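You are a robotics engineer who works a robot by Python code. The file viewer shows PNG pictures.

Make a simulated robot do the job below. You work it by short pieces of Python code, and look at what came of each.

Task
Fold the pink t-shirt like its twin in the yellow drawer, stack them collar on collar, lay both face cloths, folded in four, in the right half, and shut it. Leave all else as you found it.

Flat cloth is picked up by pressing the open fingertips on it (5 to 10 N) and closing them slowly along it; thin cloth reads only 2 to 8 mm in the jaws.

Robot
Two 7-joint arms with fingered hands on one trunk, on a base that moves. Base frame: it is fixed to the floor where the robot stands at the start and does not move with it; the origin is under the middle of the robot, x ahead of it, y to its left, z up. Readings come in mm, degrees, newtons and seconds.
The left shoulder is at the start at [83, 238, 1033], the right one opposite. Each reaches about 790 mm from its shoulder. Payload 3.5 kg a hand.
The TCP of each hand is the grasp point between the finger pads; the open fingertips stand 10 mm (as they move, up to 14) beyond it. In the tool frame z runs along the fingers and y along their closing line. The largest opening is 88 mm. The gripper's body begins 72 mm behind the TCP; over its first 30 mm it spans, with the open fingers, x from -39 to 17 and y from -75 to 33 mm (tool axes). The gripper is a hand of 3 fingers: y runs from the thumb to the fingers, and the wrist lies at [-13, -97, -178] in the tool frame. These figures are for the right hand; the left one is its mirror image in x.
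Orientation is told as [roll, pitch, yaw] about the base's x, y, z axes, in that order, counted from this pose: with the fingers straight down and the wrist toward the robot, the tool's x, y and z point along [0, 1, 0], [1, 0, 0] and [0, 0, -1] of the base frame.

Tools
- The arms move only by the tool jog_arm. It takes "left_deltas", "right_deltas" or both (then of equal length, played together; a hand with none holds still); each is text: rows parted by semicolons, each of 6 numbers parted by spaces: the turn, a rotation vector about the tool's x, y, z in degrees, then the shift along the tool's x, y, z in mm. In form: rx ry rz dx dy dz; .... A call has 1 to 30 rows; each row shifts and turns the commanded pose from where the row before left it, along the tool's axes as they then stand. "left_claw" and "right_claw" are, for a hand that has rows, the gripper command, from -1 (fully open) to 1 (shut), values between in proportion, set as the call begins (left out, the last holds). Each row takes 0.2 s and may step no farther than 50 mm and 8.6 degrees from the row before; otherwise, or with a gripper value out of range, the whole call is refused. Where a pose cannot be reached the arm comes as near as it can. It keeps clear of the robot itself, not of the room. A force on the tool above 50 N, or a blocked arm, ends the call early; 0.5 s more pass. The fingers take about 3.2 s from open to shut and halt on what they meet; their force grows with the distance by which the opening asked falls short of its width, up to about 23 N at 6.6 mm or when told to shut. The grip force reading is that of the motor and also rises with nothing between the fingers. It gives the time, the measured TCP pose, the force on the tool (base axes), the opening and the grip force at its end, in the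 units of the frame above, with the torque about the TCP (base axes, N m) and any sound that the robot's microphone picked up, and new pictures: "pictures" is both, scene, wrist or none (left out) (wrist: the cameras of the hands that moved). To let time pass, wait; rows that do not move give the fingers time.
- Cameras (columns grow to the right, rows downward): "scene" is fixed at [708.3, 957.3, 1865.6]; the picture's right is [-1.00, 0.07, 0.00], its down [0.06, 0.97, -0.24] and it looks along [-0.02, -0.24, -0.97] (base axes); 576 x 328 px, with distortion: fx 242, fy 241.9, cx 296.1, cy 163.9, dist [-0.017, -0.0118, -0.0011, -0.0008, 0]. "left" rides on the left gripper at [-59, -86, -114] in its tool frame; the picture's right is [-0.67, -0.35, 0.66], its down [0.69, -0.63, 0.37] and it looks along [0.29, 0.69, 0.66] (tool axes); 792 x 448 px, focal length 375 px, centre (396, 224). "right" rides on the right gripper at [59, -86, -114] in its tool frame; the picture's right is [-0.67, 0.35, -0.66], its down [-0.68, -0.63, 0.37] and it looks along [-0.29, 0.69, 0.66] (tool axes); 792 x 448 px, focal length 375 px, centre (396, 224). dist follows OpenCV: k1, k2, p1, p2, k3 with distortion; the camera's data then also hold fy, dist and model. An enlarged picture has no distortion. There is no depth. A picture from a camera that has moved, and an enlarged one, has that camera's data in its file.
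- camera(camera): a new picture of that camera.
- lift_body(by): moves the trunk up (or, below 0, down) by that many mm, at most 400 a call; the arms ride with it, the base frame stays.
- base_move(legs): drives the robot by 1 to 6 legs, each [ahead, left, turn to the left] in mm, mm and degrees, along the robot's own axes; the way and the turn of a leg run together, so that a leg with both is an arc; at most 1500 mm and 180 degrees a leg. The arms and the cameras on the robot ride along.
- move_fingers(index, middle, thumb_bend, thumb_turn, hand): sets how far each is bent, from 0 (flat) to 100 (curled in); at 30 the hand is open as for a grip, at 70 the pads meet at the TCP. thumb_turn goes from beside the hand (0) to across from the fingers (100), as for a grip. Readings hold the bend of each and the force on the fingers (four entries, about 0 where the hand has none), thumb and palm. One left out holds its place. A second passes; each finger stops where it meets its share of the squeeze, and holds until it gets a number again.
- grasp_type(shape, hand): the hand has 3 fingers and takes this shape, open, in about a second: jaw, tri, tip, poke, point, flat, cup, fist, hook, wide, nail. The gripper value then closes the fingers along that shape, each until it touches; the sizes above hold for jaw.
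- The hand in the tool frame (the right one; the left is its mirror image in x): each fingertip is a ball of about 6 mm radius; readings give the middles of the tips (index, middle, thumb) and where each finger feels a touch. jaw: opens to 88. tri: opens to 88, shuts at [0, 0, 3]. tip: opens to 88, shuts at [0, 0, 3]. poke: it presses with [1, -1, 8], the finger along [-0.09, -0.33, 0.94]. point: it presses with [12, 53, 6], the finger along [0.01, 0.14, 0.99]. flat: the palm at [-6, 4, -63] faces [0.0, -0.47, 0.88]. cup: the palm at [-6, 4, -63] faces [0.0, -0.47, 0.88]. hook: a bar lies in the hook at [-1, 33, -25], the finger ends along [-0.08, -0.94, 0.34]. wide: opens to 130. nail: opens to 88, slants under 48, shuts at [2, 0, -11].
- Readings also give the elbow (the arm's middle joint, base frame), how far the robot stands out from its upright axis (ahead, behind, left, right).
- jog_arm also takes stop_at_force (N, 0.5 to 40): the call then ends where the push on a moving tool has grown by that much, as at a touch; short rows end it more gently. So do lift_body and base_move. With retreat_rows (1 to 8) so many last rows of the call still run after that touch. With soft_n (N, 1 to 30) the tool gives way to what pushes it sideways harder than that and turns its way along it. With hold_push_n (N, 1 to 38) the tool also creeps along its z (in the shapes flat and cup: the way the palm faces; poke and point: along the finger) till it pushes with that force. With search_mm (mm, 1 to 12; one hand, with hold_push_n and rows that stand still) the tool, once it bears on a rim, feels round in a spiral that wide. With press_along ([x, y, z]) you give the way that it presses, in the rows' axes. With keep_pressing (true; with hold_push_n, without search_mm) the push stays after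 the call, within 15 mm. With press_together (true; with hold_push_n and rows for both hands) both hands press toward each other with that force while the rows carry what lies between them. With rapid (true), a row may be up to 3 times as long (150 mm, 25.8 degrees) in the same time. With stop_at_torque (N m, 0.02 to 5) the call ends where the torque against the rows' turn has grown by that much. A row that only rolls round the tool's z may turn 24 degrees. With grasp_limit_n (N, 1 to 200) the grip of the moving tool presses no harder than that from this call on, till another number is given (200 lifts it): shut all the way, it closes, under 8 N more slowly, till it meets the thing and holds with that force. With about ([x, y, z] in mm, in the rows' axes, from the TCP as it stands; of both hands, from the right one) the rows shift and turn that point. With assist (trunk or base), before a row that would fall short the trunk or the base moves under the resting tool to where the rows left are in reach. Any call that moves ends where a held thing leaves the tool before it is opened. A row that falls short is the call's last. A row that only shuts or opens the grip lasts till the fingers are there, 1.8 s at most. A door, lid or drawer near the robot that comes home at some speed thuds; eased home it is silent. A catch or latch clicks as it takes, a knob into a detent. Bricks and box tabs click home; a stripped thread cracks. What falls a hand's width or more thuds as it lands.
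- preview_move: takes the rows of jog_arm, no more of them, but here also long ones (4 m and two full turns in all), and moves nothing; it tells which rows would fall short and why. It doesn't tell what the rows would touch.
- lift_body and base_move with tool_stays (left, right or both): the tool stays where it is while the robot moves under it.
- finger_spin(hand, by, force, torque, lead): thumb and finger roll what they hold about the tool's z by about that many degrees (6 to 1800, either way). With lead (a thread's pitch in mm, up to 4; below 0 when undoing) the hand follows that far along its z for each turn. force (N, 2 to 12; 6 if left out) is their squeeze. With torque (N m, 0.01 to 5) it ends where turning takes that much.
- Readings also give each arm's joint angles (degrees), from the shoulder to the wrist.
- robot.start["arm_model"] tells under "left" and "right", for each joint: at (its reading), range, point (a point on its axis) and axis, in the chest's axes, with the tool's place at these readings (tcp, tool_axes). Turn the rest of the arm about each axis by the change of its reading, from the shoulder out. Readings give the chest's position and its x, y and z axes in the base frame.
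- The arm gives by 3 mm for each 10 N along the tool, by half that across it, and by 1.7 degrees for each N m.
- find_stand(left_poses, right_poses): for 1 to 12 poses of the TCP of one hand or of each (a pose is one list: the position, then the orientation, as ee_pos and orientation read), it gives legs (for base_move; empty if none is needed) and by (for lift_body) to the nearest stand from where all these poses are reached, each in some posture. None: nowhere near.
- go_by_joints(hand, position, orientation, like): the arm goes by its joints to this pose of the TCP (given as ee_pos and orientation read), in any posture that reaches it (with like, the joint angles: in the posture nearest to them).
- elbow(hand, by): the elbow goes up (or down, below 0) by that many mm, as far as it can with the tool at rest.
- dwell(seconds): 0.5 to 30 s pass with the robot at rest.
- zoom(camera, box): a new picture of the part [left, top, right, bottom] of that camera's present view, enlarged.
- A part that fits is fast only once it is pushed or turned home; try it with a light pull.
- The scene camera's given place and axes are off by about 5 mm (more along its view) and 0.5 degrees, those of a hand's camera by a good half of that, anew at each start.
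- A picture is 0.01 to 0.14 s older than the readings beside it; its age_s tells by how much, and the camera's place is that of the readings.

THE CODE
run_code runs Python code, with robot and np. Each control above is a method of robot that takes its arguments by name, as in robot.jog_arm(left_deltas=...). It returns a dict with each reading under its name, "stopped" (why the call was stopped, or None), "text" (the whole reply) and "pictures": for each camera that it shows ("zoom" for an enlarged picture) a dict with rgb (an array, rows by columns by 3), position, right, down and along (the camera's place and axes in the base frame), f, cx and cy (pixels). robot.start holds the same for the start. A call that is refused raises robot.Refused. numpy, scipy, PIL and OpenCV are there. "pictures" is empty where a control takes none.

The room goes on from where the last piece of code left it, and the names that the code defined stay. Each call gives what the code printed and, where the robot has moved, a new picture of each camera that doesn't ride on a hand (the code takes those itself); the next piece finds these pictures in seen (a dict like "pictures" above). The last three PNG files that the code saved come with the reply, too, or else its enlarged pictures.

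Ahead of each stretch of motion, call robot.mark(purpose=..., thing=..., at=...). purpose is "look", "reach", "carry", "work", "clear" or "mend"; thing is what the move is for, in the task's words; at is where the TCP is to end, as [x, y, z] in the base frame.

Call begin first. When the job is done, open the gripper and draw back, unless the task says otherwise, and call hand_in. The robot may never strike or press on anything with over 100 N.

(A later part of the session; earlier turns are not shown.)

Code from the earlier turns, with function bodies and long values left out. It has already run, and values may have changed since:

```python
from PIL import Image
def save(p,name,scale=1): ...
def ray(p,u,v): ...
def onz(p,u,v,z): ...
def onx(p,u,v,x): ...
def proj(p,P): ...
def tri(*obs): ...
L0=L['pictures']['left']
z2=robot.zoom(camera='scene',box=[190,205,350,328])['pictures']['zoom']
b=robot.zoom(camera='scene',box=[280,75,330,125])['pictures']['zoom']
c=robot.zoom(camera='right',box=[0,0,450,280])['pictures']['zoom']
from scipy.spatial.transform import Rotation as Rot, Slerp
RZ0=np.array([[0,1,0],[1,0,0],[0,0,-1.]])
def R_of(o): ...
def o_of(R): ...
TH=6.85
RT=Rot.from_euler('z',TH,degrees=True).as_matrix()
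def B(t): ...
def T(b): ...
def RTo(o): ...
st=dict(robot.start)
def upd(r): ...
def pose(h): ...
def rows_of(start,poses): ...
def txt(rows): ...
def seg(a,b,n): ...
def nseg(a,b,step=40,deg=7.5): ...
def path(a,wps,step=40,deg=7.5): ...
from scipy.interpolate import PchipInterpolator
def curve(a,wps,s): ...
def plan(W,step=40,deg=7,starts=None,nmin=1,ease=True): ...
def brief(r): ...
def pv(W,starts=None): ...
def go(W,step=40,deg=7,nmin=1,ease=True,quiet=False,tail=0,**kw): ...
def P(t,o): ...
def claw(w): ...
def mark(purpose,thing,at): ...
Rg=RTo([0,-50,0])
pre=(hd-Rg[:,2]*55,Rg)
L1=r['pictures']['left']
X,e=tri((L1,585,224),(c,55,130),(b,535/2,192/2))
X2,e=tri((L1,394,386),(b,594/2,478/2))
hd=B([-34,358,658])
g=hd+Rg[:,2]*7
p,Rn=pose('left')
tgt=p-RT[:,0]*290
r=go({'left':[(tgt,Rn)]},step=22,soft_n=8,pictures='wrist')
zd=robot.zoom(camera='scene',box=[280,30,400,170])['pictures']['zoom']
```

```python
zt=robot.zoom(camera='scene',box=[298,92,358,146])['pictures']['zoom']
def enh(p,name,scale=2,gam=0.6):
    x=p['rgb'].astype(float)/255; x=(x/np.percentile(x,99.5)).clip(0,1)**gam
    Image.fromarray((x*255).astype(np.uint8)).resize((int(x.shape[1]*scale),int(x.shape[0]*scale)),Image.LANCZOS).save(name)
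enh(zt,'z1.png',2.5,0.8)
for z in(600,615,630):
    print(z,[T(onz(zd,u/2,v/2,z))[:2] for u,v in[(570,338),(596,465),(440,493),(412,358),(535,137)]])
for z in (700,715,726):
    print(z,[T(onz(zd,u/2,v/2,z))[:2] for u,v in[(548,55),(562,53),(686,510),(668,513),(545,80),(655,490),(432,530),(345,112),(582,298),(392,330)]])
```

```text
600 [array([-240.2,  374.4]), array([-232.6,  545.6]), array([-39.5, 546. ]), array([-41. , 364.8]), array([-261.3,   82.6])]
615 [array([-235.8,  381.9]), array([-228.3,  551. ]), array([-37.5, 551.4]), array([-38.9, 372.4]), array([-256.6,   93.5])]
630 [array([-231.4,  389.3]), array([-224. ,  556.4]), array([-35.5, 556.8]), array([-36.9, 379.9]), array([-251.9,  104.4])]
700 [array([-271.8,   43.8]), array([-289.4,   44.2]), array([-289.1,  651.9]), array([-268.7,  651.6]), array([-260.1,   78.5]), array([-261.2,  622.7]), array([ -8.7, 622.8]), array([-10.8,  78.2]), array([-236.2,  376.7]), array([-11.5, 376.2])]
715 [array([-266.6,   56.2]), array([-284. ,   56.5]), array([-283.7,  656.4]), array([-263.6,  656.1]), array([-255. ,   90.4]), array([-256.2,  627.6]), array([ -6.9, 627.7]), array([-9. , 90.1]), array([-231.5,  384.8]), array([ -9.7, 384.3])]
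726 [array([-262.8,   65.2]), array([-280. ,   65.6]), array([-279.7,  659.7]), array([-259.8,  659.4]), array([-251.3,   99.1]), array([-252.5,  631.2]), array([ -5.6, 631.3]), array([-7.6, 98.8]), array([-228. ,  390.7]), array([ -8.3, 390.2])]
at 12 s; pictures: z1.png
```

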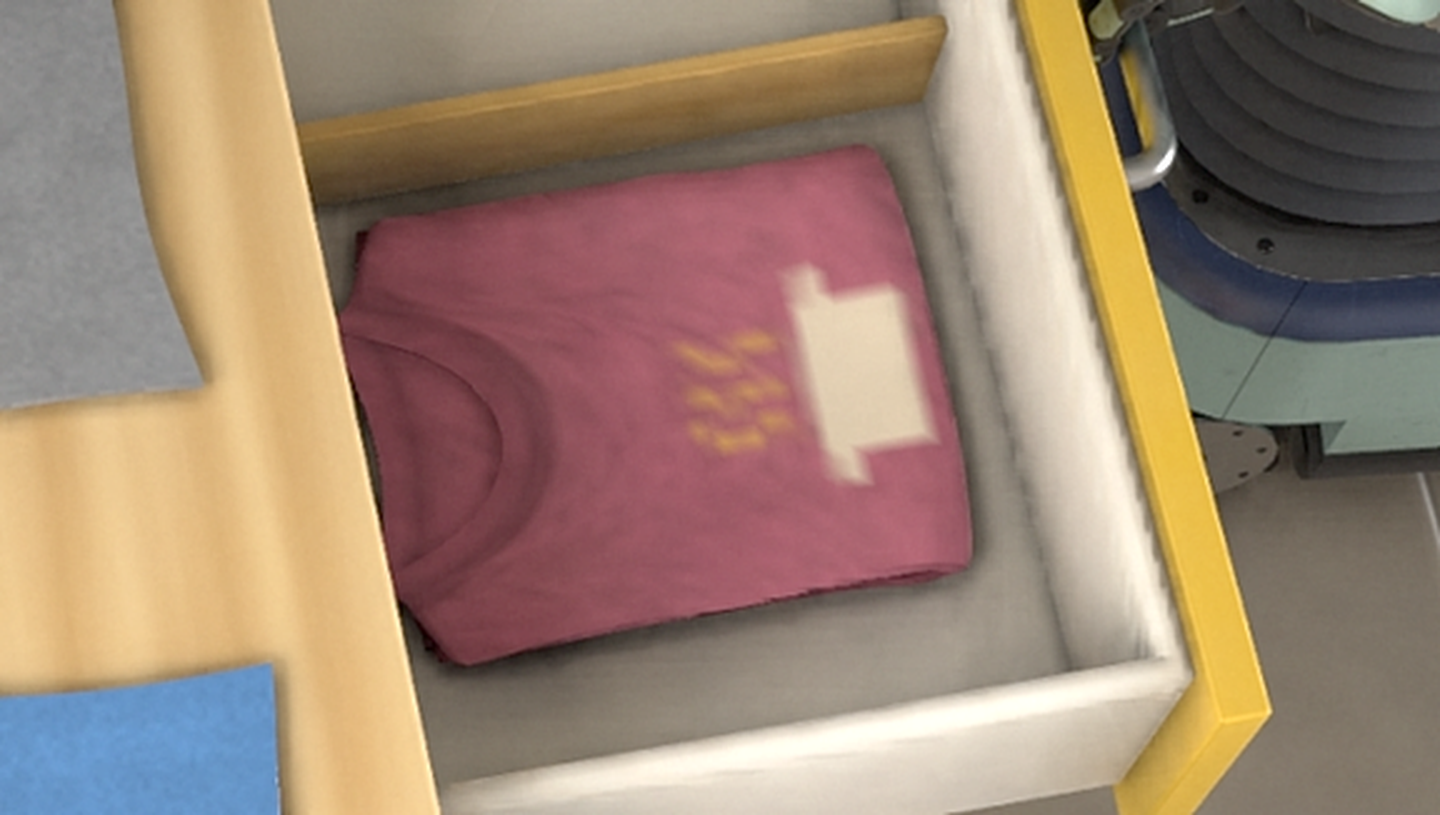

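```python
for pitch in (0,-20):
  for x in (720,760,800,850,900,950):
    r=robot.find_stand(right_poses=[[x,-100,760,0,pitch,0]],left_poses=[[x,100,760,0,pitch,0]])
    print(pitch,x,r['text'].replace('\n',' | '))
p,Rn=pose('left')
for d in (30,50,70,90):
    print(d,pv({'left':[(p-RT[:,0]*d,Rn)]})[0], '|', pv({'left':[(p-RT[:,0]*d,RTo([0,-42,0]))]})[0])
print({k:st[k] for k in('chest position','chest axes','trunk travel left (down, up)','stands out','left_joint angles','left_elbow')})
for n,(u,v) in dict(potBR=(273,180),potBL=(278,222),potTR=(249,175),potTL=(256,236),collarF=(190,222),collarB=(151,226),hemR=(395,68),hemL=(437,284),pitR=(243,97),pitL=(273,319),cuffR1=(249,74),cuffR2=(192,50),shR=(157,130),neckR=(145,183),tipR=(136,190),tipL=(143,264),neckL=(150,270),shL=(176,319)).items(): print(n,T(onz(z2,u,v,755)))
for n,(u,v) in dict(potBR=(898,283),potBL=(938,440),potTR=(785,268),potTL=(843,485),collarF=(556,440),FR=(878,148),FL=(972,568),shL=(465,664),shR=(373,220),mid=(938,355),neckR=(343,315),neckL=(400,600),div0=(925,100),div1=(315,208),divtop=(945,18),divtop2=(298,125)).items(): print(n,[T(onz(zt,u/2.5,v/2.5,z)) for z in(605,625,660)])
```

```text
0 720 legs: [[75.0, 0.0, 0.0]] | by: -100.0
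0 760 legs: [[75.0, 0.0, 0.0]] | by: -100.0
0 800 legs: [[150.0, 0.0, 0.0]] | by: -100.0
0 850 legs: [[150.0, -75.0, 0.0]] | by: -100.0
0 900 legs: [[225.0, -75.0, 0.0], [0.0, 0.0, 15.0]] | by: -100.0
0 950 legs: None | by: None
-20 720 legs: [] | by: -100.0
-20 760 legs: [[75.0, 0.0, 0.0]] | by: -100.0
-20 800 legs: [[75.0, 0.0, 0.0]] | by: -100.0
-20 850 legs: [[150.0, 0.0, 0.0]] | by: -100.0
-20 900 legs: [[150.0, -75.0, 0.0]] | by: -100.0
-20 950 legs: [[225.0, -75.0, 0.0], [0.0, 0.0, 15.0]] | by: -100.0
30 left hand would fall short: row 1 (row 1: the arm would meet the robot's body; short by 10.0 mm and 0.0 degrees; the last pose is in reach with the trunk moved by -50.0 mm; with assist the robot looks for a place from which the rows are in reach) | every row is in reach
50 left hand would fall short: row 1 (row 1: the arm would meet the robot's body; short by 30.0 mm and 0.0 degrees; the last pose is in reach with the trunk moved by -50.0 mm; with assist the robot looks for a place from which the rows are in reach) | every row is in reach
70 left hand would fall short: row 1 (row 1: the arm would meet the robot's body; short by 50.0 mm and 0.0 degrees; the last pose is in reach with the trunk moved by -50.0 mm; with assist the robot looks for a place from which the rows are in reach) | every row is in reach
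90 left hand would fall short: row 1 (row 1: the arm would meet the robot's body; short by 70.0 mm and 0.0 degrees; the last pose is in reach with the trunk moved by -50.0 mm; with assist the robot looks for a place from which the rows are in reach) | every row is in reach
{'chest position': [63.1, 1.0, 1031.8], 'chest axes': [[0.9553, -0.0003, -0.2957], [0.0, 1.0, -0.001], [0.2957, 0.0009, 0.9553]], 'trunk travel left (down, up)': [-119.0, 335.0], 'stands out': [610.0, 240.0, 400.0, 310.0], 'left_joint angles': [-29.5, 22.1, -18.7, 121.9, -103.6, -35.2, 132.3], 'left_elbow': [-106.0, 337.0, 816.0]}
potBR [ 304.7 1179.9  755. ]
potBL [ 306.4 1243.4  755. ]
potTR [ 342.3 1165.1  755. ]
potTL [ 344.3 1257.2  755. ]
collarF [ 446.1 1217.2  755. ]
collarB [ 508.7 1211.4  755. ]
hemR [  72.8 1043.4  755. ]
hemL [  73.1 1378.2  755. ]
pitR [ 334.7 1042.2  755. ]
pitL [ 335.4 1378.4  755. ]
cuffR1 [ 319.4 1007.1  755. ]
cuffR2 [410.1 949.6 755. ]
shR [ 483.3 1067.7  755. ]
neckR [ 511.5 1145.6  755. ]
tipR [ 527.1 1153.5  755. ]
tipL [ 527.  1263.9  755. ]
neckL [ 517.  1274.5  755. ]
shL [ 484.3 1350.4  755. ]
potBR [array([-229.2,  430.9,  605. ]), array([-223.5,  439.9,  625. ]), array([-213.5,  455.8,  660. ])]
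potBL [array([-229.3,  495.9,  605. ]), array([-223.6,  503.9,  625. ]), array([-213.6,  518. ,  660. ])]
potTR [array([-188.7,  416.9,  605. ]), array([-183.6,  426.2,  625. ]), array([-174.7,  442.5,  660. ])]
potTL [array([-190.5,  506.9,  605. ]), array([-185.3,  514.8,  625. ]), array([-176.4,  528.6,  660. ])]
collarF [array([-89.3, 469.6, 605. ]), array([-85.8, 478. , 625. ]), array([-79.7, 492.8, 660. ])]
FR [array([-234.6,  374.8,  605. ]), array([-228.8,  384.7,  625. ]), array([-218.6,  402.2,  660. ])]
FL [array([-229.9,  547.9,  605. ]), array([-224.2,  555.1,  625. ]), array([-214.1,  567.8,  660. ])]
shL [array([-38.3, 550.2, 605. ]), array([-35.6, 557.4, 625. ]), array([-30.8, 570. , 660. ])]
shR [array([-39.7, 368.7, 605. ]), array([-37. , 378.8, 625. ]), array([-32.2, 396.4, 660. ])]
mid [array([-237.3,  462.4,  605. ]), array([-231.4,  470.9,  625. ]), array([-221.2,  485.9,  660. ])]
neckR [array([-21. , 405.1, 605. ]), array([-18.6, 414.5, 625. ]), array([-14.3, 431.1, 660. ])]
neckL [array([-19.7, 521.2, 605. ]), array([-17.3, 528.9, 625. ]), array([-13.1, 542.2, 660. ])]
div0 [array([-256.8,  358.4,  605. ]), array([-250.6,  368.6,  625. ]), array([-239.9,  386.5,  660. ])]
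div1 [array([-19. , 359.7, 605. ]), array([-16.6, 369.9, 625. ]), array([-12.5, 387.8, 660. ])]
divtop [array([-272.4,  325.8,  605. ]), array([-266. ,  336.5,  625. ]), array([-254.8,  355.3,  660. ])]
divtop2 [array([-19.3, 324.4, 605. ]), array([-16.9, 335.2, 625. ]), array([-12.7, 354. , 660. ])]
at 12 s; pictures: scene
```

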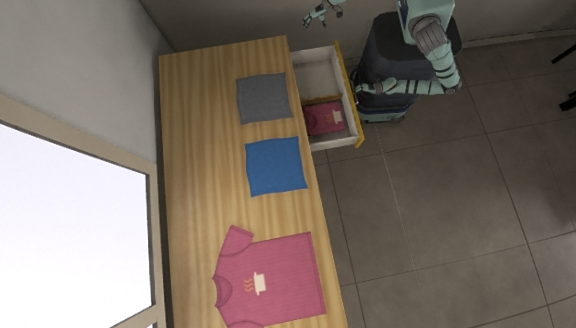

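```python
p,Rn=pose('left'); tgt=p-RT[:,0]*59
mark('work','yellow drawer',tgt)
r=go({'left':[(tgt,RTo([0,-43,0]))]},step=12,stop_at_force=14)
zd=robot.zoom(camera='scene',box=[280,30,400,170])['pictures']['zoom'];save(zd,'z1.png',2)
```

```text
t 15.1 stopped: None
  left T [-373.   358.9  651.4] oT [  0.3 -43.5  -0. ] F [17.9  2.3  0.7] w 0.0 gf 22.9 ff [12.1, 2.4, 0.0, 0.0, 19.6, 0.0]
  right T [-140.9   72.8  869. ] oT [-0.1  0.2 -6.8] F [-0.6  0.7 -0.5] w 87.6 gf 0.0 ff [0.0, 0.0, 0.0, 0.0, 0.1, 0.0]
  * left joints allow a turn about the tool's z of [120.0, -50.0]
at 15 s; pictures: scene, z1.png
```

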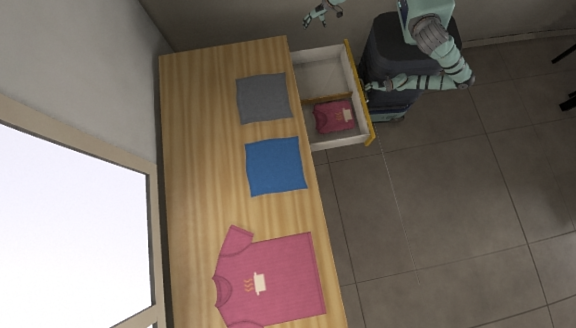

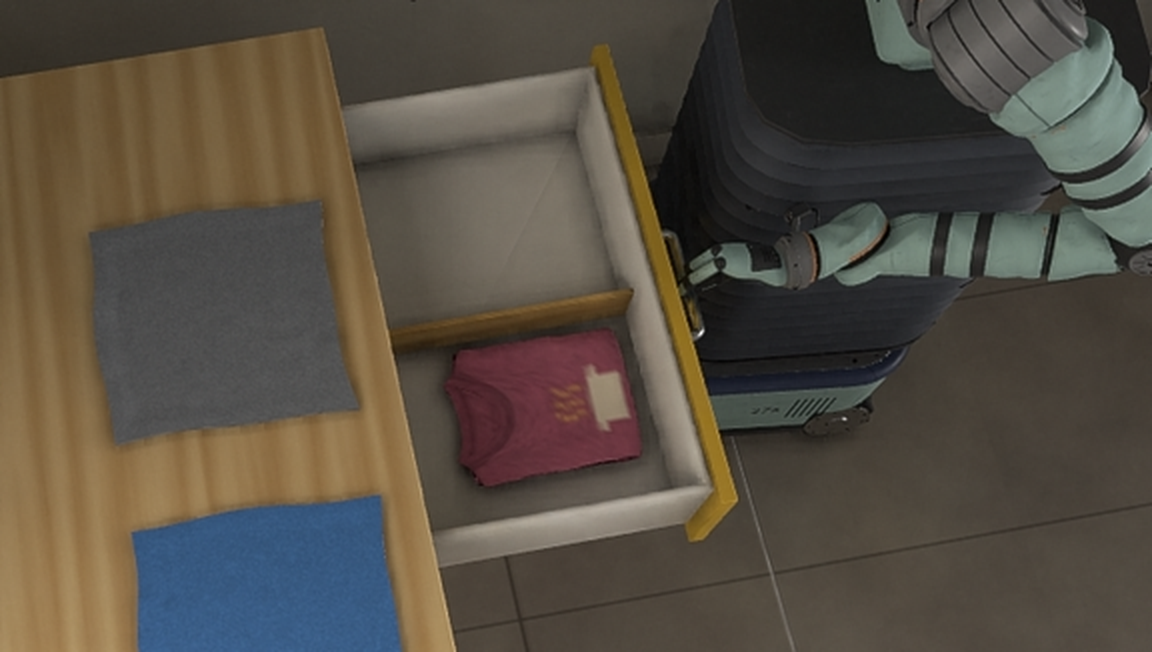

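```python
zt=robot.zoom(camera='scene',box=[305,90,365,144])['pictures']['zoom']; enh(zt,'z1.png',2.5,0.8)
def Rx(a): return Rot.from_euler('x',a,degrees=True).as_matrix()
def Ry(a): return Rot.from_euler('y',a,degrees=True).as_matrix()
def Rz(a): return Rot.from_euler('z',a,degrees=True).as_matrix()
def side(h,tilt,lean):
    # closing line along v; tilt: fingers forward; lean>0: fingers point to +v (table frame)
    return Rx(lean)@Ry(-tilt)@Rz(90 if h=='right' else -90)@RZ0
def PS(h,t,tilt,lean): return (B(t),RT@side(h,tilt,lean))
def robot_T():
    x,y,hd_=st['robot x, y, heading']; return T([x,y,0])[:2],hd_-TH
def rel(ps,stand):
    # pose wanted at a future stand (u,v,heading in table frame) -> the same pose relative to the robot now
    x,y,hh=st['robot x, y, heading']; Rn_=Rz(hh); Rf=Rz(TH+stand[2]); of=B([stand[0],stand[1],0])
    return (np.array([x,y,0])+Rn_@Rf.T@(ps[0]-of),Rn_@Rf.T@ps[1])
def lst(ps): return [float(x) for x in np.r_[ps[0],o_of(ps[1])]]
# own FK/IK
AM=robot.start['arm_model']
def fk(h,q):
    m=AM[h]; Rr=np.eye(3); t=np.zeros(3)
    for a0_,p0,ax,qi in zip(m['at'],m['point'],m['axis'],q):
        ax=np.array(ax)/np.linalg.norm(ax); Q=Rot.from_rotvec(ax*np.radians(qi-a0_)).as_matrix(); p0=np.array(p0)
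        t=t+Rr@(p0-Q@p0); Rr=Rr@Q
    return t+Rr@np.array(m['tcp']),Rr@np.array(m['tool_axes']).T
C0=np.array(st['chest position']);CA=np.array(st['chest axes']).T
p_,R_=fk('left',st['left_joint angles']); print(C0+CA@p_,st['left_ee_pos'])
stand=(-268,1166,0)
Rr_=[PS('right',[462,1125,758],30,0),PS('right',[462,1250,930],30,25),PS('right',[462,1094,768],30,35),PS('right',[112,1248,758],0,0),PS('right',[112,1083,920],0,-25),PS('right',[112,1230,768],0,-35)]
Ll_=[PS('left',[112,1125,758],0,0),PS('left',[112,1250,930],0,25),PS('left',[112,1094,768],0,35),PS('left',[462,1248,758],30,0),PS('left',[462,1083,920],30,-25),PS('left',[462,1230,768],30,-35)]
for i in range(6):
    print(i,robot.find_stand(right_poses=[lst(rel(Rr_[i],stand))])['text'].split('\n'),robot.find_stand(left_poses=[lst(rel(Ll_[i],stand))])['text'].split('\n'))
print(robot_T())
```

```text
[281.6 257.  654. ] [283.9, 257.9, 651.4]
0 ['legs: [[75.0, 0.0, 0.0]]', 'by: -100.0'] ['legs: []', 'by: 0.0']
1 ['legs: [[75.0, 75.0, 0.0]]', 'by: 0.0'] ['legs: []', 'by: 0.0']
2 ['legs: [[75.0, 0.0, 0.0]]', 'by: -100.0'] ['legs: []', 'by: 0.0']
3 ['legs: []', 'by: 0.0'] ['legs: [[75.0, 0.0, 0.0]]', 'by: -100.0']
4 ['legs: []', 'by: 0.0'] ['legs: [[75.0, -75.0, 0.0]]', 'by: -100.0']
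5 ['legs: []', 'by: 0.0'] ['legs: [[75.0, 0.0, 0.0]]', 'by: -100.0']
(array([-683.6,  135.3]), -6.85)
at 15 s; pictures: scene, z1.png
```

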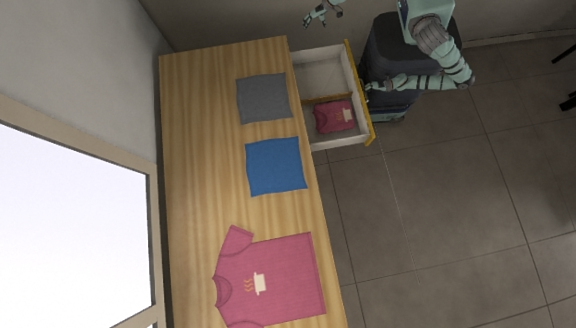

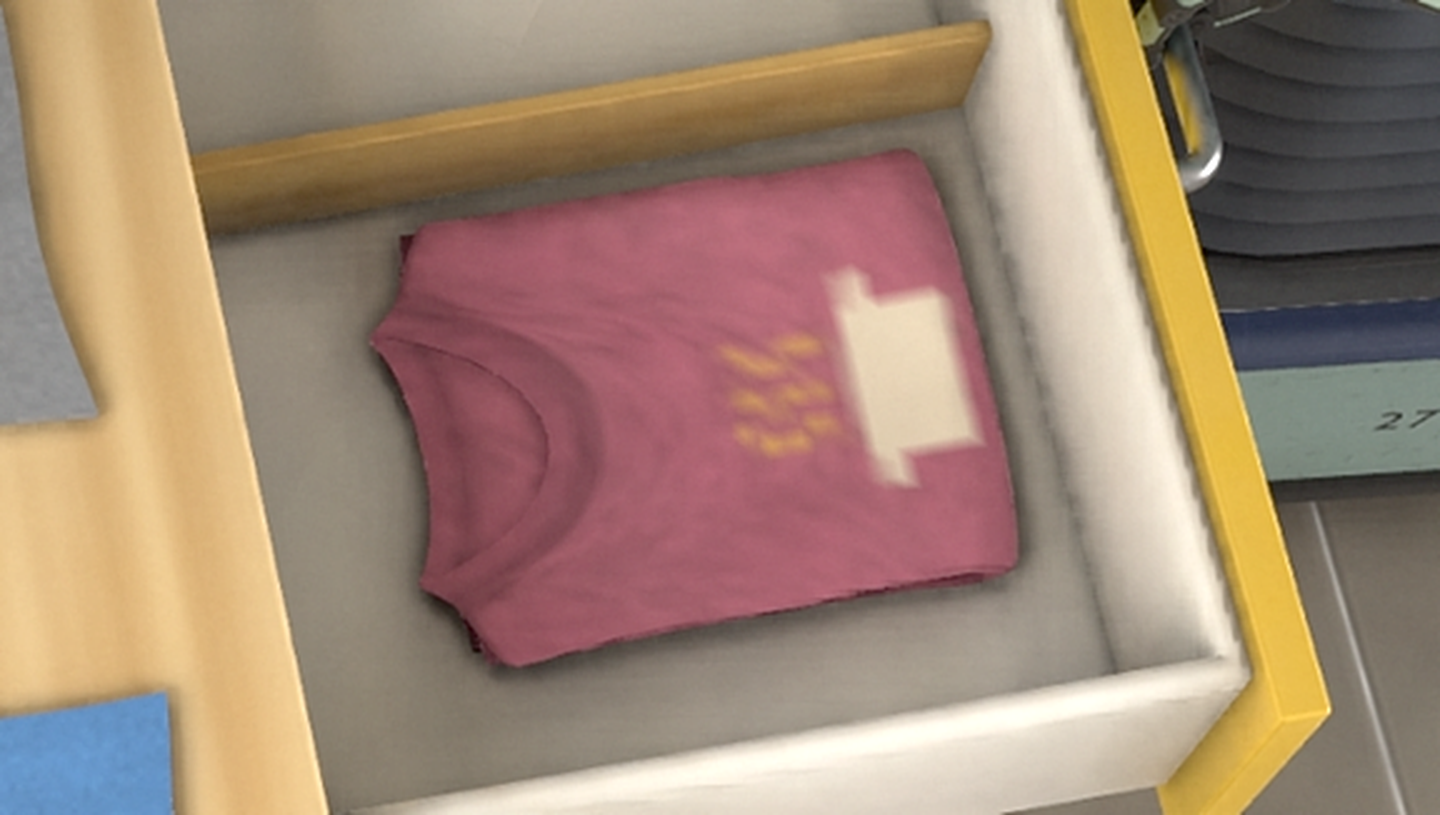

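```python
for tilt in (30,38,45):
  for uf in (462,445):
    w=[PS('right',[uf,1125,820],tilt,0),PS('right',[uf,1125,758],tilt,0),PS('right',[uf,1250,930],tilt,25),PS('right',[uf,1094,768],tilt,35)]
    print(tilt,uf,pv({'right':[rel(x,stand) for x in w]})[0])
    print('   ',robot.find_stand(right_poses=[lst(rel(x,stand)) for x in w])['text'].split('\n'))
for x in (700,720,740,760):
    print(x,pv({'right':[(np.array([x,-100,760.]),R_of([0,0,0]))]})[0])
```

```text
30 462 every row is in reach
    ['legs: [[75.0, 0.0, 0.0]]', 'by: -100.0']
30 445 every row is in reach
    ['legs: [[75.0, 0.0, 0.0]]', 'by: -100.0']
38 462 every row is in reach
    ['legs: [[75.0, 0.0, 0.0]]', 'by: -100.0']
38 445 every row is in reach
    ['legs: [[75.0, 0.0, 0.0]]', 'by: 0.0']
45 462 every row is in reach
    ['legs: []', 'by: -100.0']
45 445 every row is in reach
    ['legs: []', 'by: -100.0']
700 every row is in reach
720 every row is in reach
740 every row is in reach
760 every row is in reach
at 15 s; pictures: scene
```

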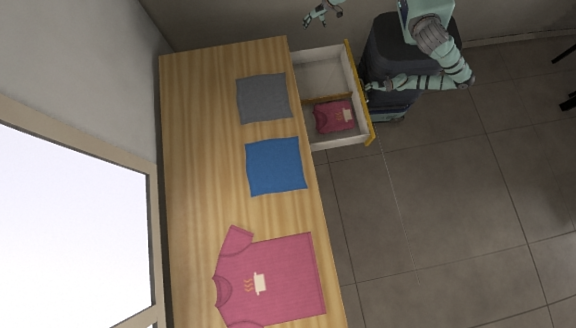

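```python
for x in (780,800,830):
    print(x,pv({'right':[(np.array([x,-100,760.]),R_of([0,0,0]))]})[0])
p,Rn=pose('left')
endL=rel(PS('left',[112,1125,860],0,0),stand); endR=rel(PS('right',[440,1125,860],30,0),stand)
print(T(endL[0]),T(endR[0]))
w1=(p+RT@np.array([-20,0,45.]),Rn)
w2=(p+RT@np.array([-15,-10,130.]),RTo([0,-25,-10]))
pr=pose('right')
WL=[w1,w2,endL]; WR=[seg(pr,endR,10)[1],seg(pr,endR,10)[4],endR]
print(pv({'left':WL,'right':WR}))
```

```text
780 every row is in reach
800 right hand would fall short: row 1 (row 1: the arm is stretched; short by 12.0 mm and 0.0 degrees; the last pose is in reach with the trunk moved by -100.0 mm; with assist the robot looks for a place from which the rows are in reach)
830 right hand would fall short: row 1 (row 1: the arm is stretched; short by 46.0 mm and 0.0 degrees; the last pose is in reach with the trunk moved by -100.0 mm; with assist the robot looks for a place from which the rows are in reach)
[-311.2   49.3  860. ] [ 14.4  10.2 860. ]
['left hand would fall short: row 2, 3 (row 2: joint 4 at its end (1 is at the shoulder); short by 66.0 mm and 17.0 degrees; another posture of the arm reaches the last pose; with assist the robot looks for a place from which the rows are in reach)', 'left fingertips at the last pose, as now bent (base frame): [[370.0, -50.0, 860.0], [384.0, -45.0, 862.0], [375.0, -45.0, 863.0]]', 'right fingertips at the last pose, as now bent (base frame): [[705.0, 6.0, 859.0], [718.0, 7.0, 865.0], [709.0, -93.0, 862.0]]']
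at 15 s; pictures: scene
```

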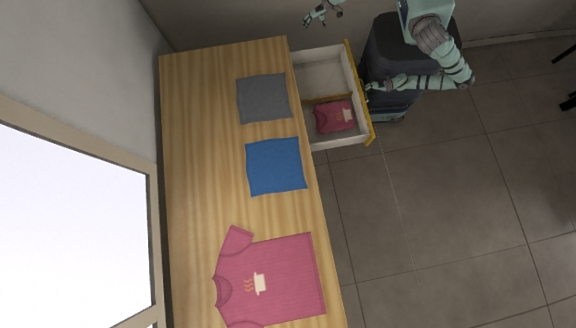

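```python
w1=(p+RT@np.array([-18,0,42.]),Rn)
w2=(p+RT@np.array([-8,-10,105.]),RTo([0,-40,-3]))
w3=(p+RT@np.array([70,-110,170.]),RTo([0,-20,-40]))
WL=[w1,w2,w3,endL]; sg=seg(pr,endR,10); WR=[sg[0],sg[2],sg[5],endR]
res=pv({'left':WL,'right':WR}); print(res[0])
if res[0].startswith('every'):
    mark('clear','yellow drawer handle',endL[0])
    r=upd(robot.jog_arm(left_deltas='0 0 0 0 0 0',left_claw=claw(38))); brief(r)
    if st['left_grip_width']>30:
        r=go({'left':WL,'right':WR},left_claw=claw(44),right_claw=claw(44),pictures='wrist')
        save(r['pictures']['left'],'l.png');save(r['pictures']['right'],'r.png')
        print({k:st[k] for k in('chest position','stands out','left_joint angles','left_elbow','right_joint angles','right_elbow','left_fingertips','right_fingertips')})
```

```text
left hand would fall short: row 2, 3, 4 (row 2: joint 4 at its end (1 is at the shoulder); short by 33.0 mm and 3.0 degrees; another posture of the arm reaches the last pose; with assist the robot looks for a place from which the rows are in reach)
at 15 s; pictures: scene
```

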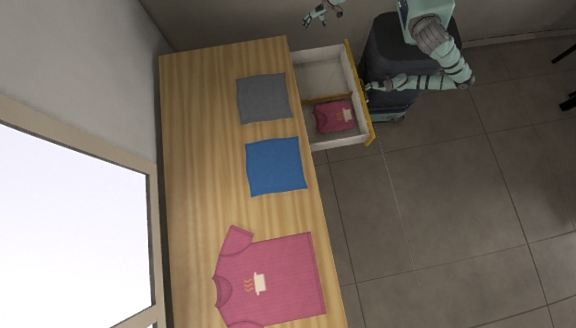

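```python
print(st['left_joint angles'])
def wrist(h,ps): return ps[0]+ps[1]@np.array([13 if h=='left' else -13,-97,-178.])
best=None
for yaw,pit,dv in [(-30,-50,0),(-40,-50,0),(-40,-55,20),(-50,-55,20),(-30,-60,20),(-50,-45,0)]:
    w1=(p+RT@np.array([-18,0,38.]),RTo([0,-46,-8]))
    w2=(p+RT@np.array([-8,dv,102.]),RTo([0,pit,yaw]))
    w3=(p+RT@np.array([85,-90,160.]),RTo([0,-30,-60]))
    WL=[w1,w2,w3,endL]
    print(yaw,pit,dv,[round(np.linalg.norm(wrist('left',w)-[83,238,1033])) for w in WL],pv({'left':WL,'right':WR})[0])
```

```text
[-39.5, 23.9, -21.4, 127.0, -103.2, -35.8, 131.2]
-30 -50 0 [292, 264, 249, 362] left hand would fall short: row 3, 4 (row 3: joint 4 at its end (1 is at the shoulder); short by 111.0 mm and 29.0 degrees; another posture of the arm reaches the last pose; with assist the robot looks for a place from which the rows are in reach)
-40 -50 0 [292, 279, 249, 362] left hand would fall short: row 3, 4 (row 3: joint 4, 7 at its end (1 is at the shoulder); short by 83.0 mm and 16.0 degrees; another posture of the arm reaches the last pose; with assist the robot looks for a place from which the rows are in reach)
-40 -55 20 [292, 304, 249, 362] left hand would fall short: row 2, 3, 4 (row 2: joint 7 at its end (1 is at the shoulder); short by 4.0 mm and 2.0 degrees; another posture of the arm reaches the last pose; with assist the robot looks for a place from which the rows are in reach)
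-50 -55 20 [292, 322, 249, 362] left hand would fall short: row 2, 3, 4 (row 2: joint 7 at its end (1 is at the shoulder); short by 10.0 mm and 7.0 degrees; another posture of the arm reaches the last pose; with assist the robot looks for a place from which the rows are in reach)
-30 -60 20 [292, 304, 249, 362] left hand would fall short: row 3, 4 (row 3: joint 4 at its end (1 is at the shoulder); short by 79.0 mm and 22.0 degrees; another posture of the arm reaches the last pose; with assist the robot looks for a place from which the rows are in reach)
-50 -45 0 [292, 281, 249, 362] left hand would fall short: row 3, 4 (row 3: joint 4 at its end (1 is at the shoulder); short by 68.0 mm and 9.0 degrees; another posture of the arm reaches the last pose; with assist the robot looks for a place from which the rows are in reach)
at 15 s; pictures: scene
```

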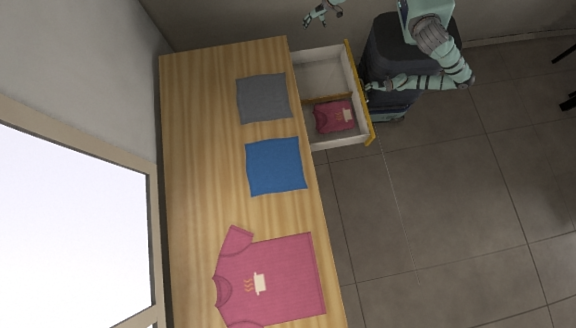

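```python
sg=seg(pr,endR,10)
for yaw,pit,dv,w3o,w3p in [(-25,-48,0,[0,-20,-35],[110,-20,150]),(-25,-48,0,[0,-10,-30],[100,-40,160]),(-30,-48,10,[0,-15,-50],[110,-10,160]),(-20,-50,0,[0,-15,-20],[130,-60,160])]:
    w1=(p+RT@np.array([-18,0,38.]),RTo([0,-46,-8]))
    w2=(p+RT@np.array([-6,dv,100.]),RTo([0,pit,yaw]))
    w3=(p+RT@np.array(w3p,float),RTo(w3o))
    w4=(p+RT@np.array([110,-180,190.]),RTo([0,-3,-65]))
    WL=[w1,w2,w3,w4,endL]; WR=[sg[0],sg[1],sg[3],sg[6],endR]
    rows=plan({'left':WL,'right':WR})
    print(yaw,pit,dv,[round(np.linalg.norm(wrist('left',w)-[83,238,1033])) for w in WL],len(rows['left']),robot.preview_move(left_deltas=txt(rows['left']),right_deltas=txt(rows['right']))['text'].split('\n')[0])
```

```text
-25 -48 0 [292, 253, 230, 291, 362] 19 left hand would fall short: row 5, 6, 7, 8, 9, 10, 11, 12, 13, 14, 15, 16, 17, 18, 19 (row 5: joint 4 at its end (1 is at the shoulder); short by 10.0 mm and 3.0 degrees; another posture of the arm reaches the last pose; with assist the robot looks for a place from which the rows are in reach)
-25 -48 0 [292, 253, 211, 291, 362] 20 left hand would fall short: row 5, 6, 7, 8, 9, 10, 11, 12, 13, 14, 15, 16, 17, 18, 19, 20 (row 5: joint 4, 7 at its end (1 is at the shoulder); short by 11.0 mm and 3.0 degrees; another posture of the arm reaches the last pose; with assist the robot looks for a place from which the rows are in reach)
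-30 -48 10 [292, 263, 264, 291, 362] 21 left hand would fall short: row 7, 8, 9, 10, 11, 12, 13, 14, 15, 16, 17, 18, 19, 20, 21 (row 7: joint 4 at its end (1 is at the shoulder); short by 18.0 mm and 5.0 degrees; another posture of the arm reaches the last pose; with assist the robot looks for a place from which the rows are in reach)
-20 -50 0 [292, 254, 218, 291, 362] 21 left hand would fall short: row 5, 6, 7, 8, 9, 10, 11, 12, 13, 14, 15, 16, 17, 18, 19, 20, 21 (row 5: joint 4 at its end (1 is at the shoulder); short by 31.0 mm and 7.0 degrees; another posture of the arm reaches the last pose; with assist the robot looks for a place from which the rows are in reach)
at 15 s; pictures: scene
```

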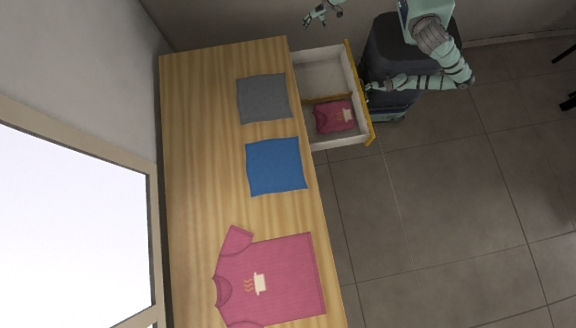

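```python
def pvr(W,**k):
    rows=plan(W,**k); n=len(next(iter(rows.values())))
    if n>30: return 'too long %d'%n
    return robot.preview_move(**{h+'_deltas':txt(rows[h]) for h in rows})['text'].split('\n')[0]
w1=(p+RT@np.array([-18,0,38.]),RTo([0,-46,-8]))
w2=(p+RT@np.array([-6,8,98.]),RTo([0,-50,-25]))
w3=(p+RT@np.array([120,-15,125.]),RTo([0,-44,-30]))
w4=(p+RT@np.array([170,-150,165.]),RTo([0,-18,-55]))
WL=[w1,w2,w3,w4,endL]; WR=[sg[0],sg[1],sg[3],sg[6],endR]
res=pvr({'left':WL,'right':WR}); print([round(np.linalg.norm(wrist('left',w)-[83,238,1033])) for w in WL],res)
if res.startswith('every'):
    mark('clear','yellow drawer handle',endL[0])
    r=upd(robot.jog_arm(left_deltas='0 0 0 0 0 0',left_claw=claw(38))); brief(r)
    if st['left_grip_width']>30:
        r=go({'left':WL,'right':WR},left_claw=claw(44),right_claw=claw(44),pictures='wrist')
        save(r['pictures']['left'],'l.png');save(r['pictures']['right'],'r.png')
        print({k:st[k] for k in('chest position','stands out','left_joint angles','left_elbow','right_joint angles','right_elbow','left_fingertips','right_fingertips')})
```

```text
[292, 264, 269, 309, 362] every row is in reach
t 17.6 stopped: None
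  left T [-371.3  358.1  650.8] oT [  0.3 -43.6  -0.1] F [0.5 0.3 0.3] w 37.5 gf 0.0 ff [0.0, 0.0, 0.0, 0.0, 0.1, 0.0]
  right T [-141.9   72.5  869.5] oT [-0.1  0.1 -6.8] F [-0.6  0.3 -0.3] w 87.6 gf 0.0 ff [0.0, 0.1, 0.0, 0.1, 0.0, 0.0]
  * left joints allow a turn about the tool's z of [130.0, -40.0]
t 23.1 stopped: None
  left T [-319.1   50.2  863.4] oT [ -0.1  -0.2 -97.1] F [1.  0.5 0. ] w 42.3 gf 0.0 ff [0.0, 0.0, 0.0, 0.0, 0.0, 0.0]
  right T [ 13.   10.5 861.7] oT [-30.    0.   83.1] F [-1.6 -0.1 -0.3] w 43.2 gf 0.0 ff [0.0, 0.1, 0.0, 0.1, 0.0, 0.0]
  * left joints allow a turn about the tool's z of [90.0, -120.0]
  * right joints allow a turn about the tool's z of [50.0, -50.0]
{'chest position': [63.0, 0.2, 1031.4], 'stands out': [730.0, 240.0, 400.0, 300.0], 'left_joint angles': [108.4, 49.9, -80.8, 126.6, 100.4, -51.7, 26.9], 'left_elbow': [401.0, 339.0, 1086.0], 'right_joint angles': [134.5, 31.2, -146.4, 69.5, -134.1, -29.9, -119.9], 'right_elbow': [395.0, -229.0, 1172.0], 'left_fingertips': [[-5.6, 27.9, 3.6], [9.8, 28.5, 3.9], [0.1, -27.6, 1.5]], 'right_fingertips': [[3.9, 28.0, 3.9], [-9.6, 27.9, 3.2], [0.5, -27.9, 2.0]]}
at 23 s; pictures: scene, l.png, r.png
```

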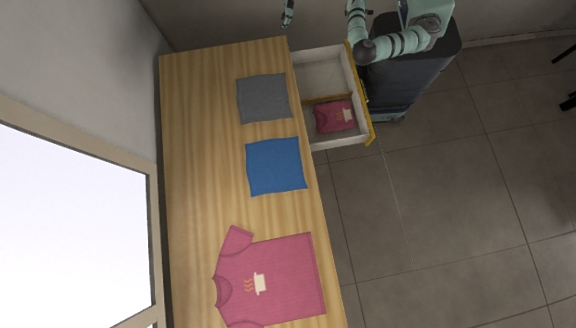

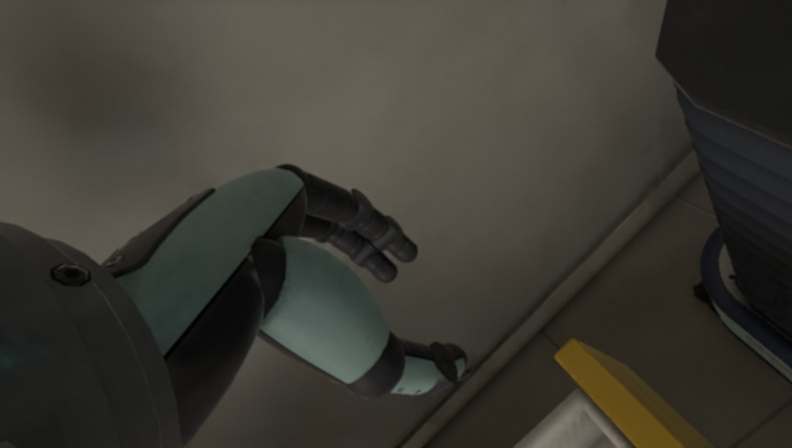

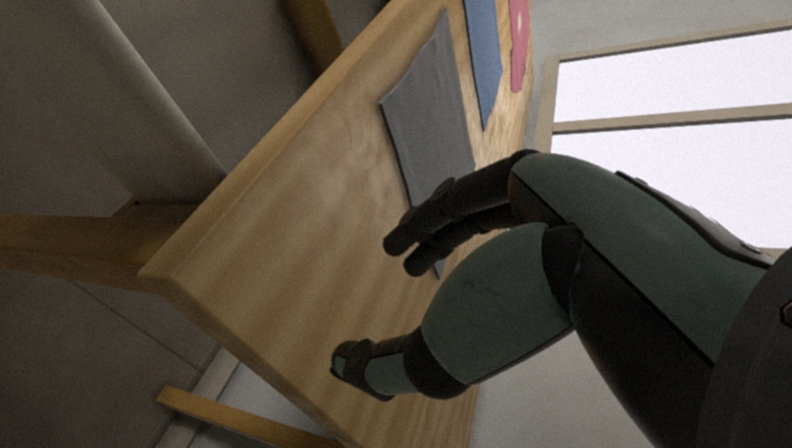

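```python
R1=r['pictures']['right']
print('table far',T(onz(R1,535,25,753)),'corner',T(onz(R1,139,272,753)))
def leg_to(u,v,hdg):
    x,y,hh=st['robot x, y, heading']; d=B([u,v,0])[:2]-[x,y]; dth=TH+hdg-hh
    a=np.radians(hh+dth/2); k=1 if abs(dth)<1e-3 else np.radians(dth/2)/np.sin(np.radians(dth/2))
    return [float(k*(d[0]*np.cos(a)+d[1]*np.sin(a))),float(k*(-d[0]*np.sin(a)+d[1]*np.cos(a))),float(dth)]
mark('reach','pink t-shirt',B([440,1125,860]))
lg=leg_to(-680,900,0); print(lg)
r=upd(robot.base_move(legs=[lg])); brief(r); print(robot_T())
if not r['stopped']:
    lg=leg_to(-275,1166,0); print(lg)
    r=upd(robot.base_move(legs=[lg])); brief(r); print(robot_T())
L2=robot.camera(camera='left')['pictures']['left'];R2=robot.camera(camera='right')['pictures']['right']
save(L2,'l.png');save(R2,'r.png')
```

```text
table far [ 547.7 1782.4  753. ] corner [ -9.3  -8.2 753. ]
[-42.07377949322169, 764.0025230067398, 6.85]
t 27.4 stopped: None
  left T [-308.1  866.3  862.8] oT [ -0.1  -0.2 -90.1] F [0.3 0.7 0.2] w 42.3 gf 0.0 ff [0.0, 0.1, 0.0, 0.0, 0.0, 0.0]
  right T [ 26.5 867.1 861.5] oT [-29.9  -0.1  90.1] F [-1.6 -0.8 -0.3] w 43.2 gf 0.0 ff [0.0, 0.0, 0.1, 0.0, 0.0, 0.0]
(array([-680.9,  912.7]), -0.04999999999999982)
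[405.7885715870104, 253.45072788095106, 0.04999999999999982]
t 30.7 stopped: None
  left T [  94.1 1123.4  862.5] oT [ -0.2  -0.2 -90. ] F [0.8 0.8 2. ] w 42.3 gf 0.1 ff [0.1, 0.1, 0.0, 0.0, 0.1, 0.0]
  right T [ 428.5 1124.6  860.8] oT [-29.9   0.   90.2] F [-1.3 -0.5  0.4] w 43.2 gf 0.0 ff [0.1, 0.0, 0.0, 0.0, 0.1, 0.0]
(array([-282.2, 1161.9]), 0.5500000000000007)
at 31 s; pictures: scene, l.png, r.png
```

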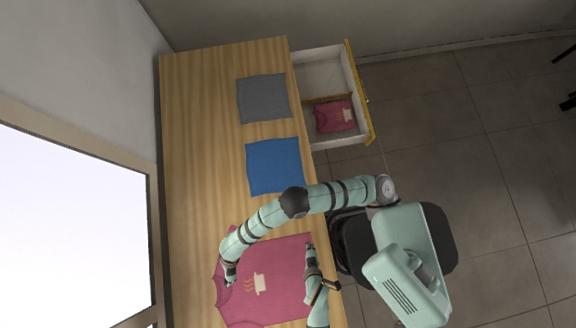

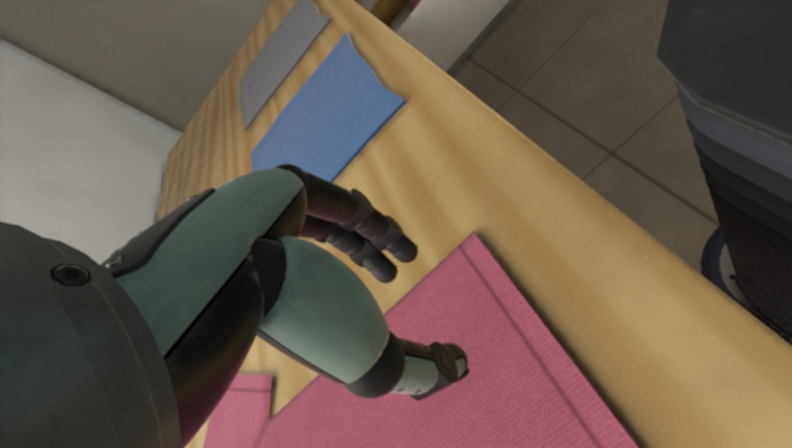

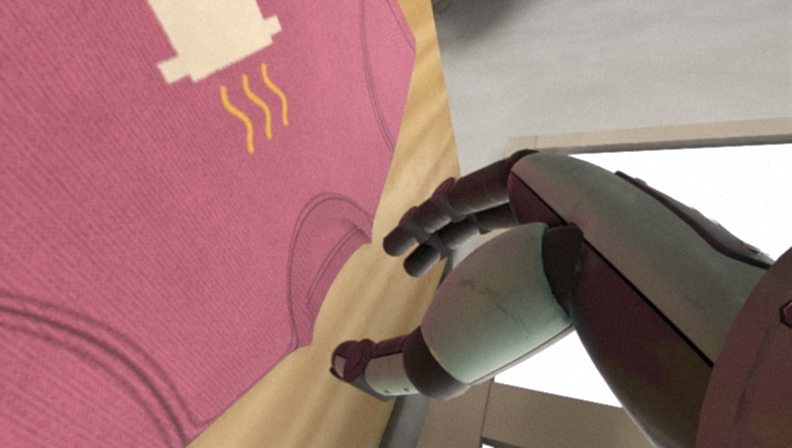

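```python
for z in (750,755):
    print(z,'hemR',T(onz(L2,475,232,z)),'pitR',T(onz(L2,272,417,z)),'cuff',T(onz(L2,273,375,z)),'blueFL',T(onz(L2,407,101,z)),'edge',T(onz(L2,500,118,z)),T(onz(L2,790,350,z)))
    print(z,'tipR',T(onz(R2,311,345,z)),'tipL',T(onz(R2,371,243,z)),'potTR',T(onz(R2,168,84,z)),'potTL',T(onz(R2,283,29,z)),'cuffL',T(onz(R2,416,48,z)),'shR',T(onz(R2,186,446,z)))
print(tri((L2,475,232),(z2,395,68)),tri((R2,311,345),(z2,136,190)),tri((R2,371,243),(z2,143,264)))
print(robot.preview_move(left_deltas='0 0 0 0 0 0',right_deltas='0 0 0 0 0 0')['text'])
for h in('left','right'):
    p_,R_=pose(h); print([p_+R_@np.array(t) for t in st[h+'_fingertips']])
```

```text
750 hemR [  79.8 1039.1  750. ] pitR [ 341.2 1035.7  750. ] cuff [331.8 997.7 750. ] blueFL [ 51.7 849.  750. ] edge [  6.6 971.9 750. ] [   6.9 1191.2  750. ]
750 tipR [ 544.6 1158.4  750. ] tipL [ 543.5 1275.8  750. ] potTR [ 346.6 1170.1  750. ] potTL [ 346.4 1270.7  750. ] cuffL [ 425.  1502.2  750. ] shR [ 498.4 1064.1  750. ]
755 hemR [  78.9 1042.9  755. ] pitR [ 334.4 1039.5  755. ] cuff [ 325.2 1002.4  755. ] blueFL [ 51.3 857.  755. ] edge [  7.2 977.2 755. ] [   7.6 1191.6  755. ]
755 tipR [ 538.4 1155.1  755. ] tipL [ 537.4 1269.3  755. ] potTR [ 346.  1166.4  755. ] potTL [ 345.8 1264.2  755. ] cuffL [ 422.1 1489.4  755. ] shR [ 493.6 1063.4  755. ]
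(array([647.5, 991.7, 757.9]), [2.8, 2.8]) (array([1080.7, 1150.6,  765.1]), [2.2, 2.2]) (array([1069.2, 1260.6,  762.3]), [2.4, 2.4])
every row is in reach
left fingertips at the last pose, as now bent (base frame): [[654.0, 1044.0, 859.0], [669.0, 1046.0, 859.0], [653.0, 1100.0, 861.0]]
right fingertips at the last pose, as now bent (base frame): [[982.0, 1141.0, 855.0], [993.0, 1142.0, 863.0], [992.0, 1086.0, 860.0]]
[array([ 654.1, 1044.2,  859. ]), array([ 669.5, 1045.4,  858.7]), array([ 653.2, 1100. ,  860.9])]
[array([ 983.4, 1141.3,  855.5]), array([ 994.7, 1142.6,  862.8]), array([ 992.3, 1086.1,  858.8])]
at 31 s; pictures: scene
```

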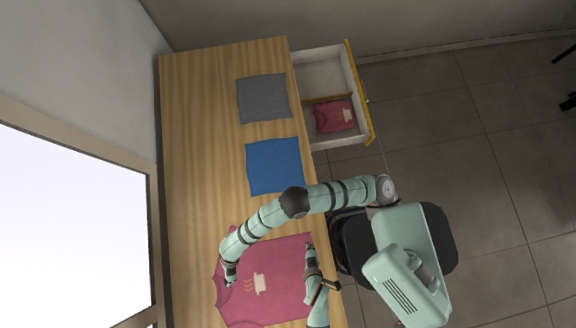

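```python
VF=1124; UF=462; UN=114
def pair(v,z,lean,lf=None,far='right',uf=None,un=None,tilt=30):
    near='left' if far=='right' else 'right'
    return {far:PS(far,[uf or UF,v,z],tilt,lean if lf is None else lf),near:PS(near,[un or UN,v,z],0,lean)}
def WW(*ps): return {h:[p_[h] for p_ in ps] for h in ps[0]}
test=WW(pair(VF,770,-1,3),pair(VF+30,850,5),pair(VF+125,935,20),pair(VF+60,880,25),pair(VF-31,778,35))
print(pvr(test,step=48,deg=8))
mark('reach','pink t-shirt',B([UF,VF,768]))
r=go(WW(pair(VF,776,-1,3,uf=UF-4)),step=30)
Z='0 0 0 0 0 0'
def zs(n): return '; '.join([Z]*n)
r=upd(robot.jog_arm(left_deltas=zs(6),right_deltas=zs(6),hold_push_n=7,pictures='wrist')); brief(r)
save(r['pictures']['left'],'l.png');save(r['pictures']['right'],'r.png')
```

```text
every row is in reach
t 31.9 stopped: None
  left T [ 113.2 1123.9  776. ] oT [  0.2  -0.7 -90. ] F [0.  1.  0.6] w 42.3 gf 0.1 ff [0.0, 0.0, 0.0, 0.0, 0.1, 0.0]
  right T [ 457.3 1123.6  776.7] oT [-29.9  -2.8  89.9] F [-1.4  0.1 -0.1] w 43.2 gf 0.1 ff [0.0, 0.0, 0.0, 0.1, 0.0, 0.0]
  * left joints allow a turn about the tool's z of [260.0, -90.0]
  * right joints allow a turn about the tool's z of [50.0, -20.0]
t 33.6 stopped: None
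  left T [ 113.2 1123.8  771.1] oT [  0.2  -1.  -90.1] F [ 0.5 -0.5  8.5] w 44.1 gf 0.0 ff [0.1, 0.1, 0.1, 0.0, 0.0, 0.0]
  right T [ 460.1 1124.1  772. ] oT [-30.   -2.8  89.9] F [-3.2 -0.3  4.1] w 43.8 gf 0.1 ff [0.0, 0.0, 0.1, 0.0, 0.1, 0.0]
  * left joints allow a turn about the tool's z of [260.0, -90.0]
  * right joints allow a turn about the tool's z of [50.0, -20.0]
at 34 s; pictures: scene, l.png, r.png
```

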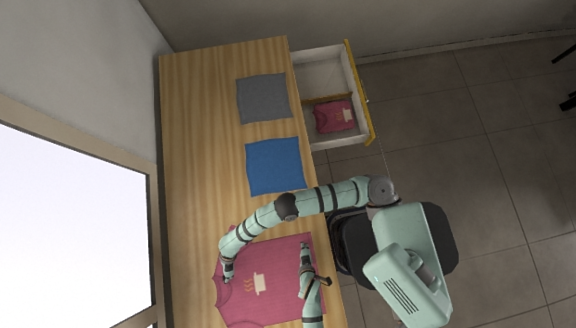

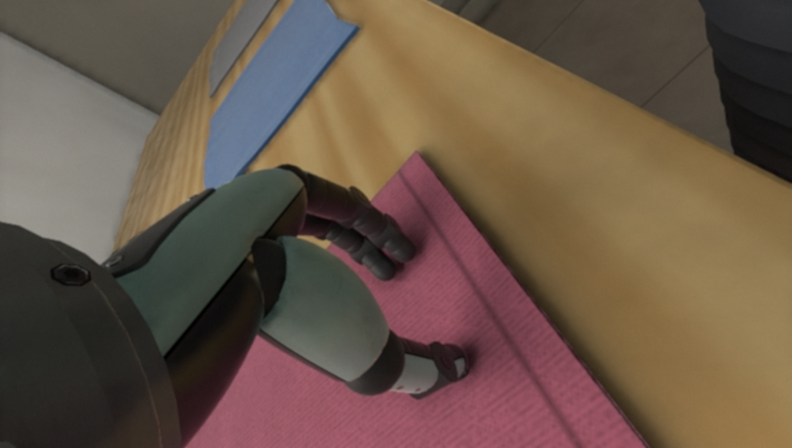

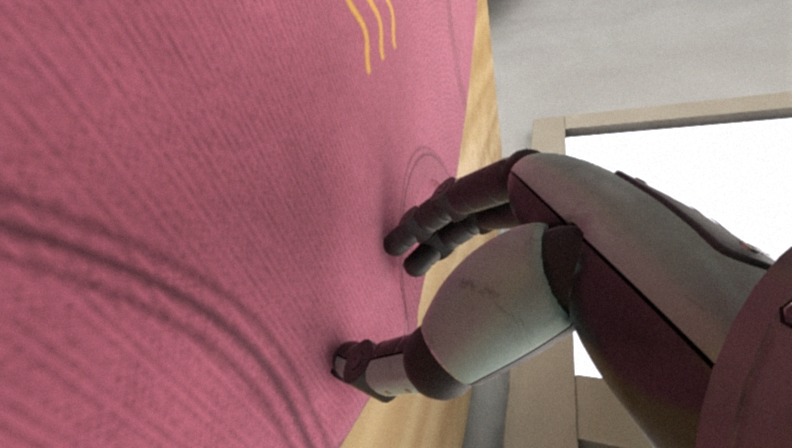

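```python
mark('work','pink t-shirt',B([UF,VF,771]))
r=upd(robot.jog_arm(left_deltas=zs(10),right_deltas=zs(10),left_claw=1,right_claw=1,hold_push_n=7,pictures='wrist')); brief(r)
print(st['left_fingertips'],st['right_fingertips'])
save(r['pictures']['left'],'l.png');save(r['pictures']['right'],'r.png')
def zshirt(name='z1.png',box=[195,205,345,328]):
    z=robot.zoom(camera='scene',box=box)['pictures']['zoom'];save(z,name,2);return z
zz=zshirt()
```

```text
t 38.2 stopped: None
  left T [ 113.  1123.5  771.6] oT [  0.3  -1.1 -90.1] F [1.6 1.7 4.8] w 0.0 gf 23.0 ff [0.1, 0.1, 0.0, 0.0, 0.0, 0.0]
  right T [ 461.7 1124.6  772.2] oT [-30.1  -2.8  89.8] F [-2.5 -1.2  7.6] w 0.0 gf 22.3 ff [0.0, 0.0, 0.0, 0.1, 0.0, 0.1]
  * left joints allow a turn about the tool's z of [260.0, -90.0]
  * right joints allow a turn about the tool's z of [50.0, -20.0]
[[-4.6, 1.9, 3.3], [7.8, 0.3, 3.4], [0.4, -12.3, 3.2]] [[3.9, 7.9, 2.6], [-9.8, -0.5, 4.0], [1.7, -7.2, 3.6]]
at 38 s; pictures: scene, l.png, r.png, z1.png
```

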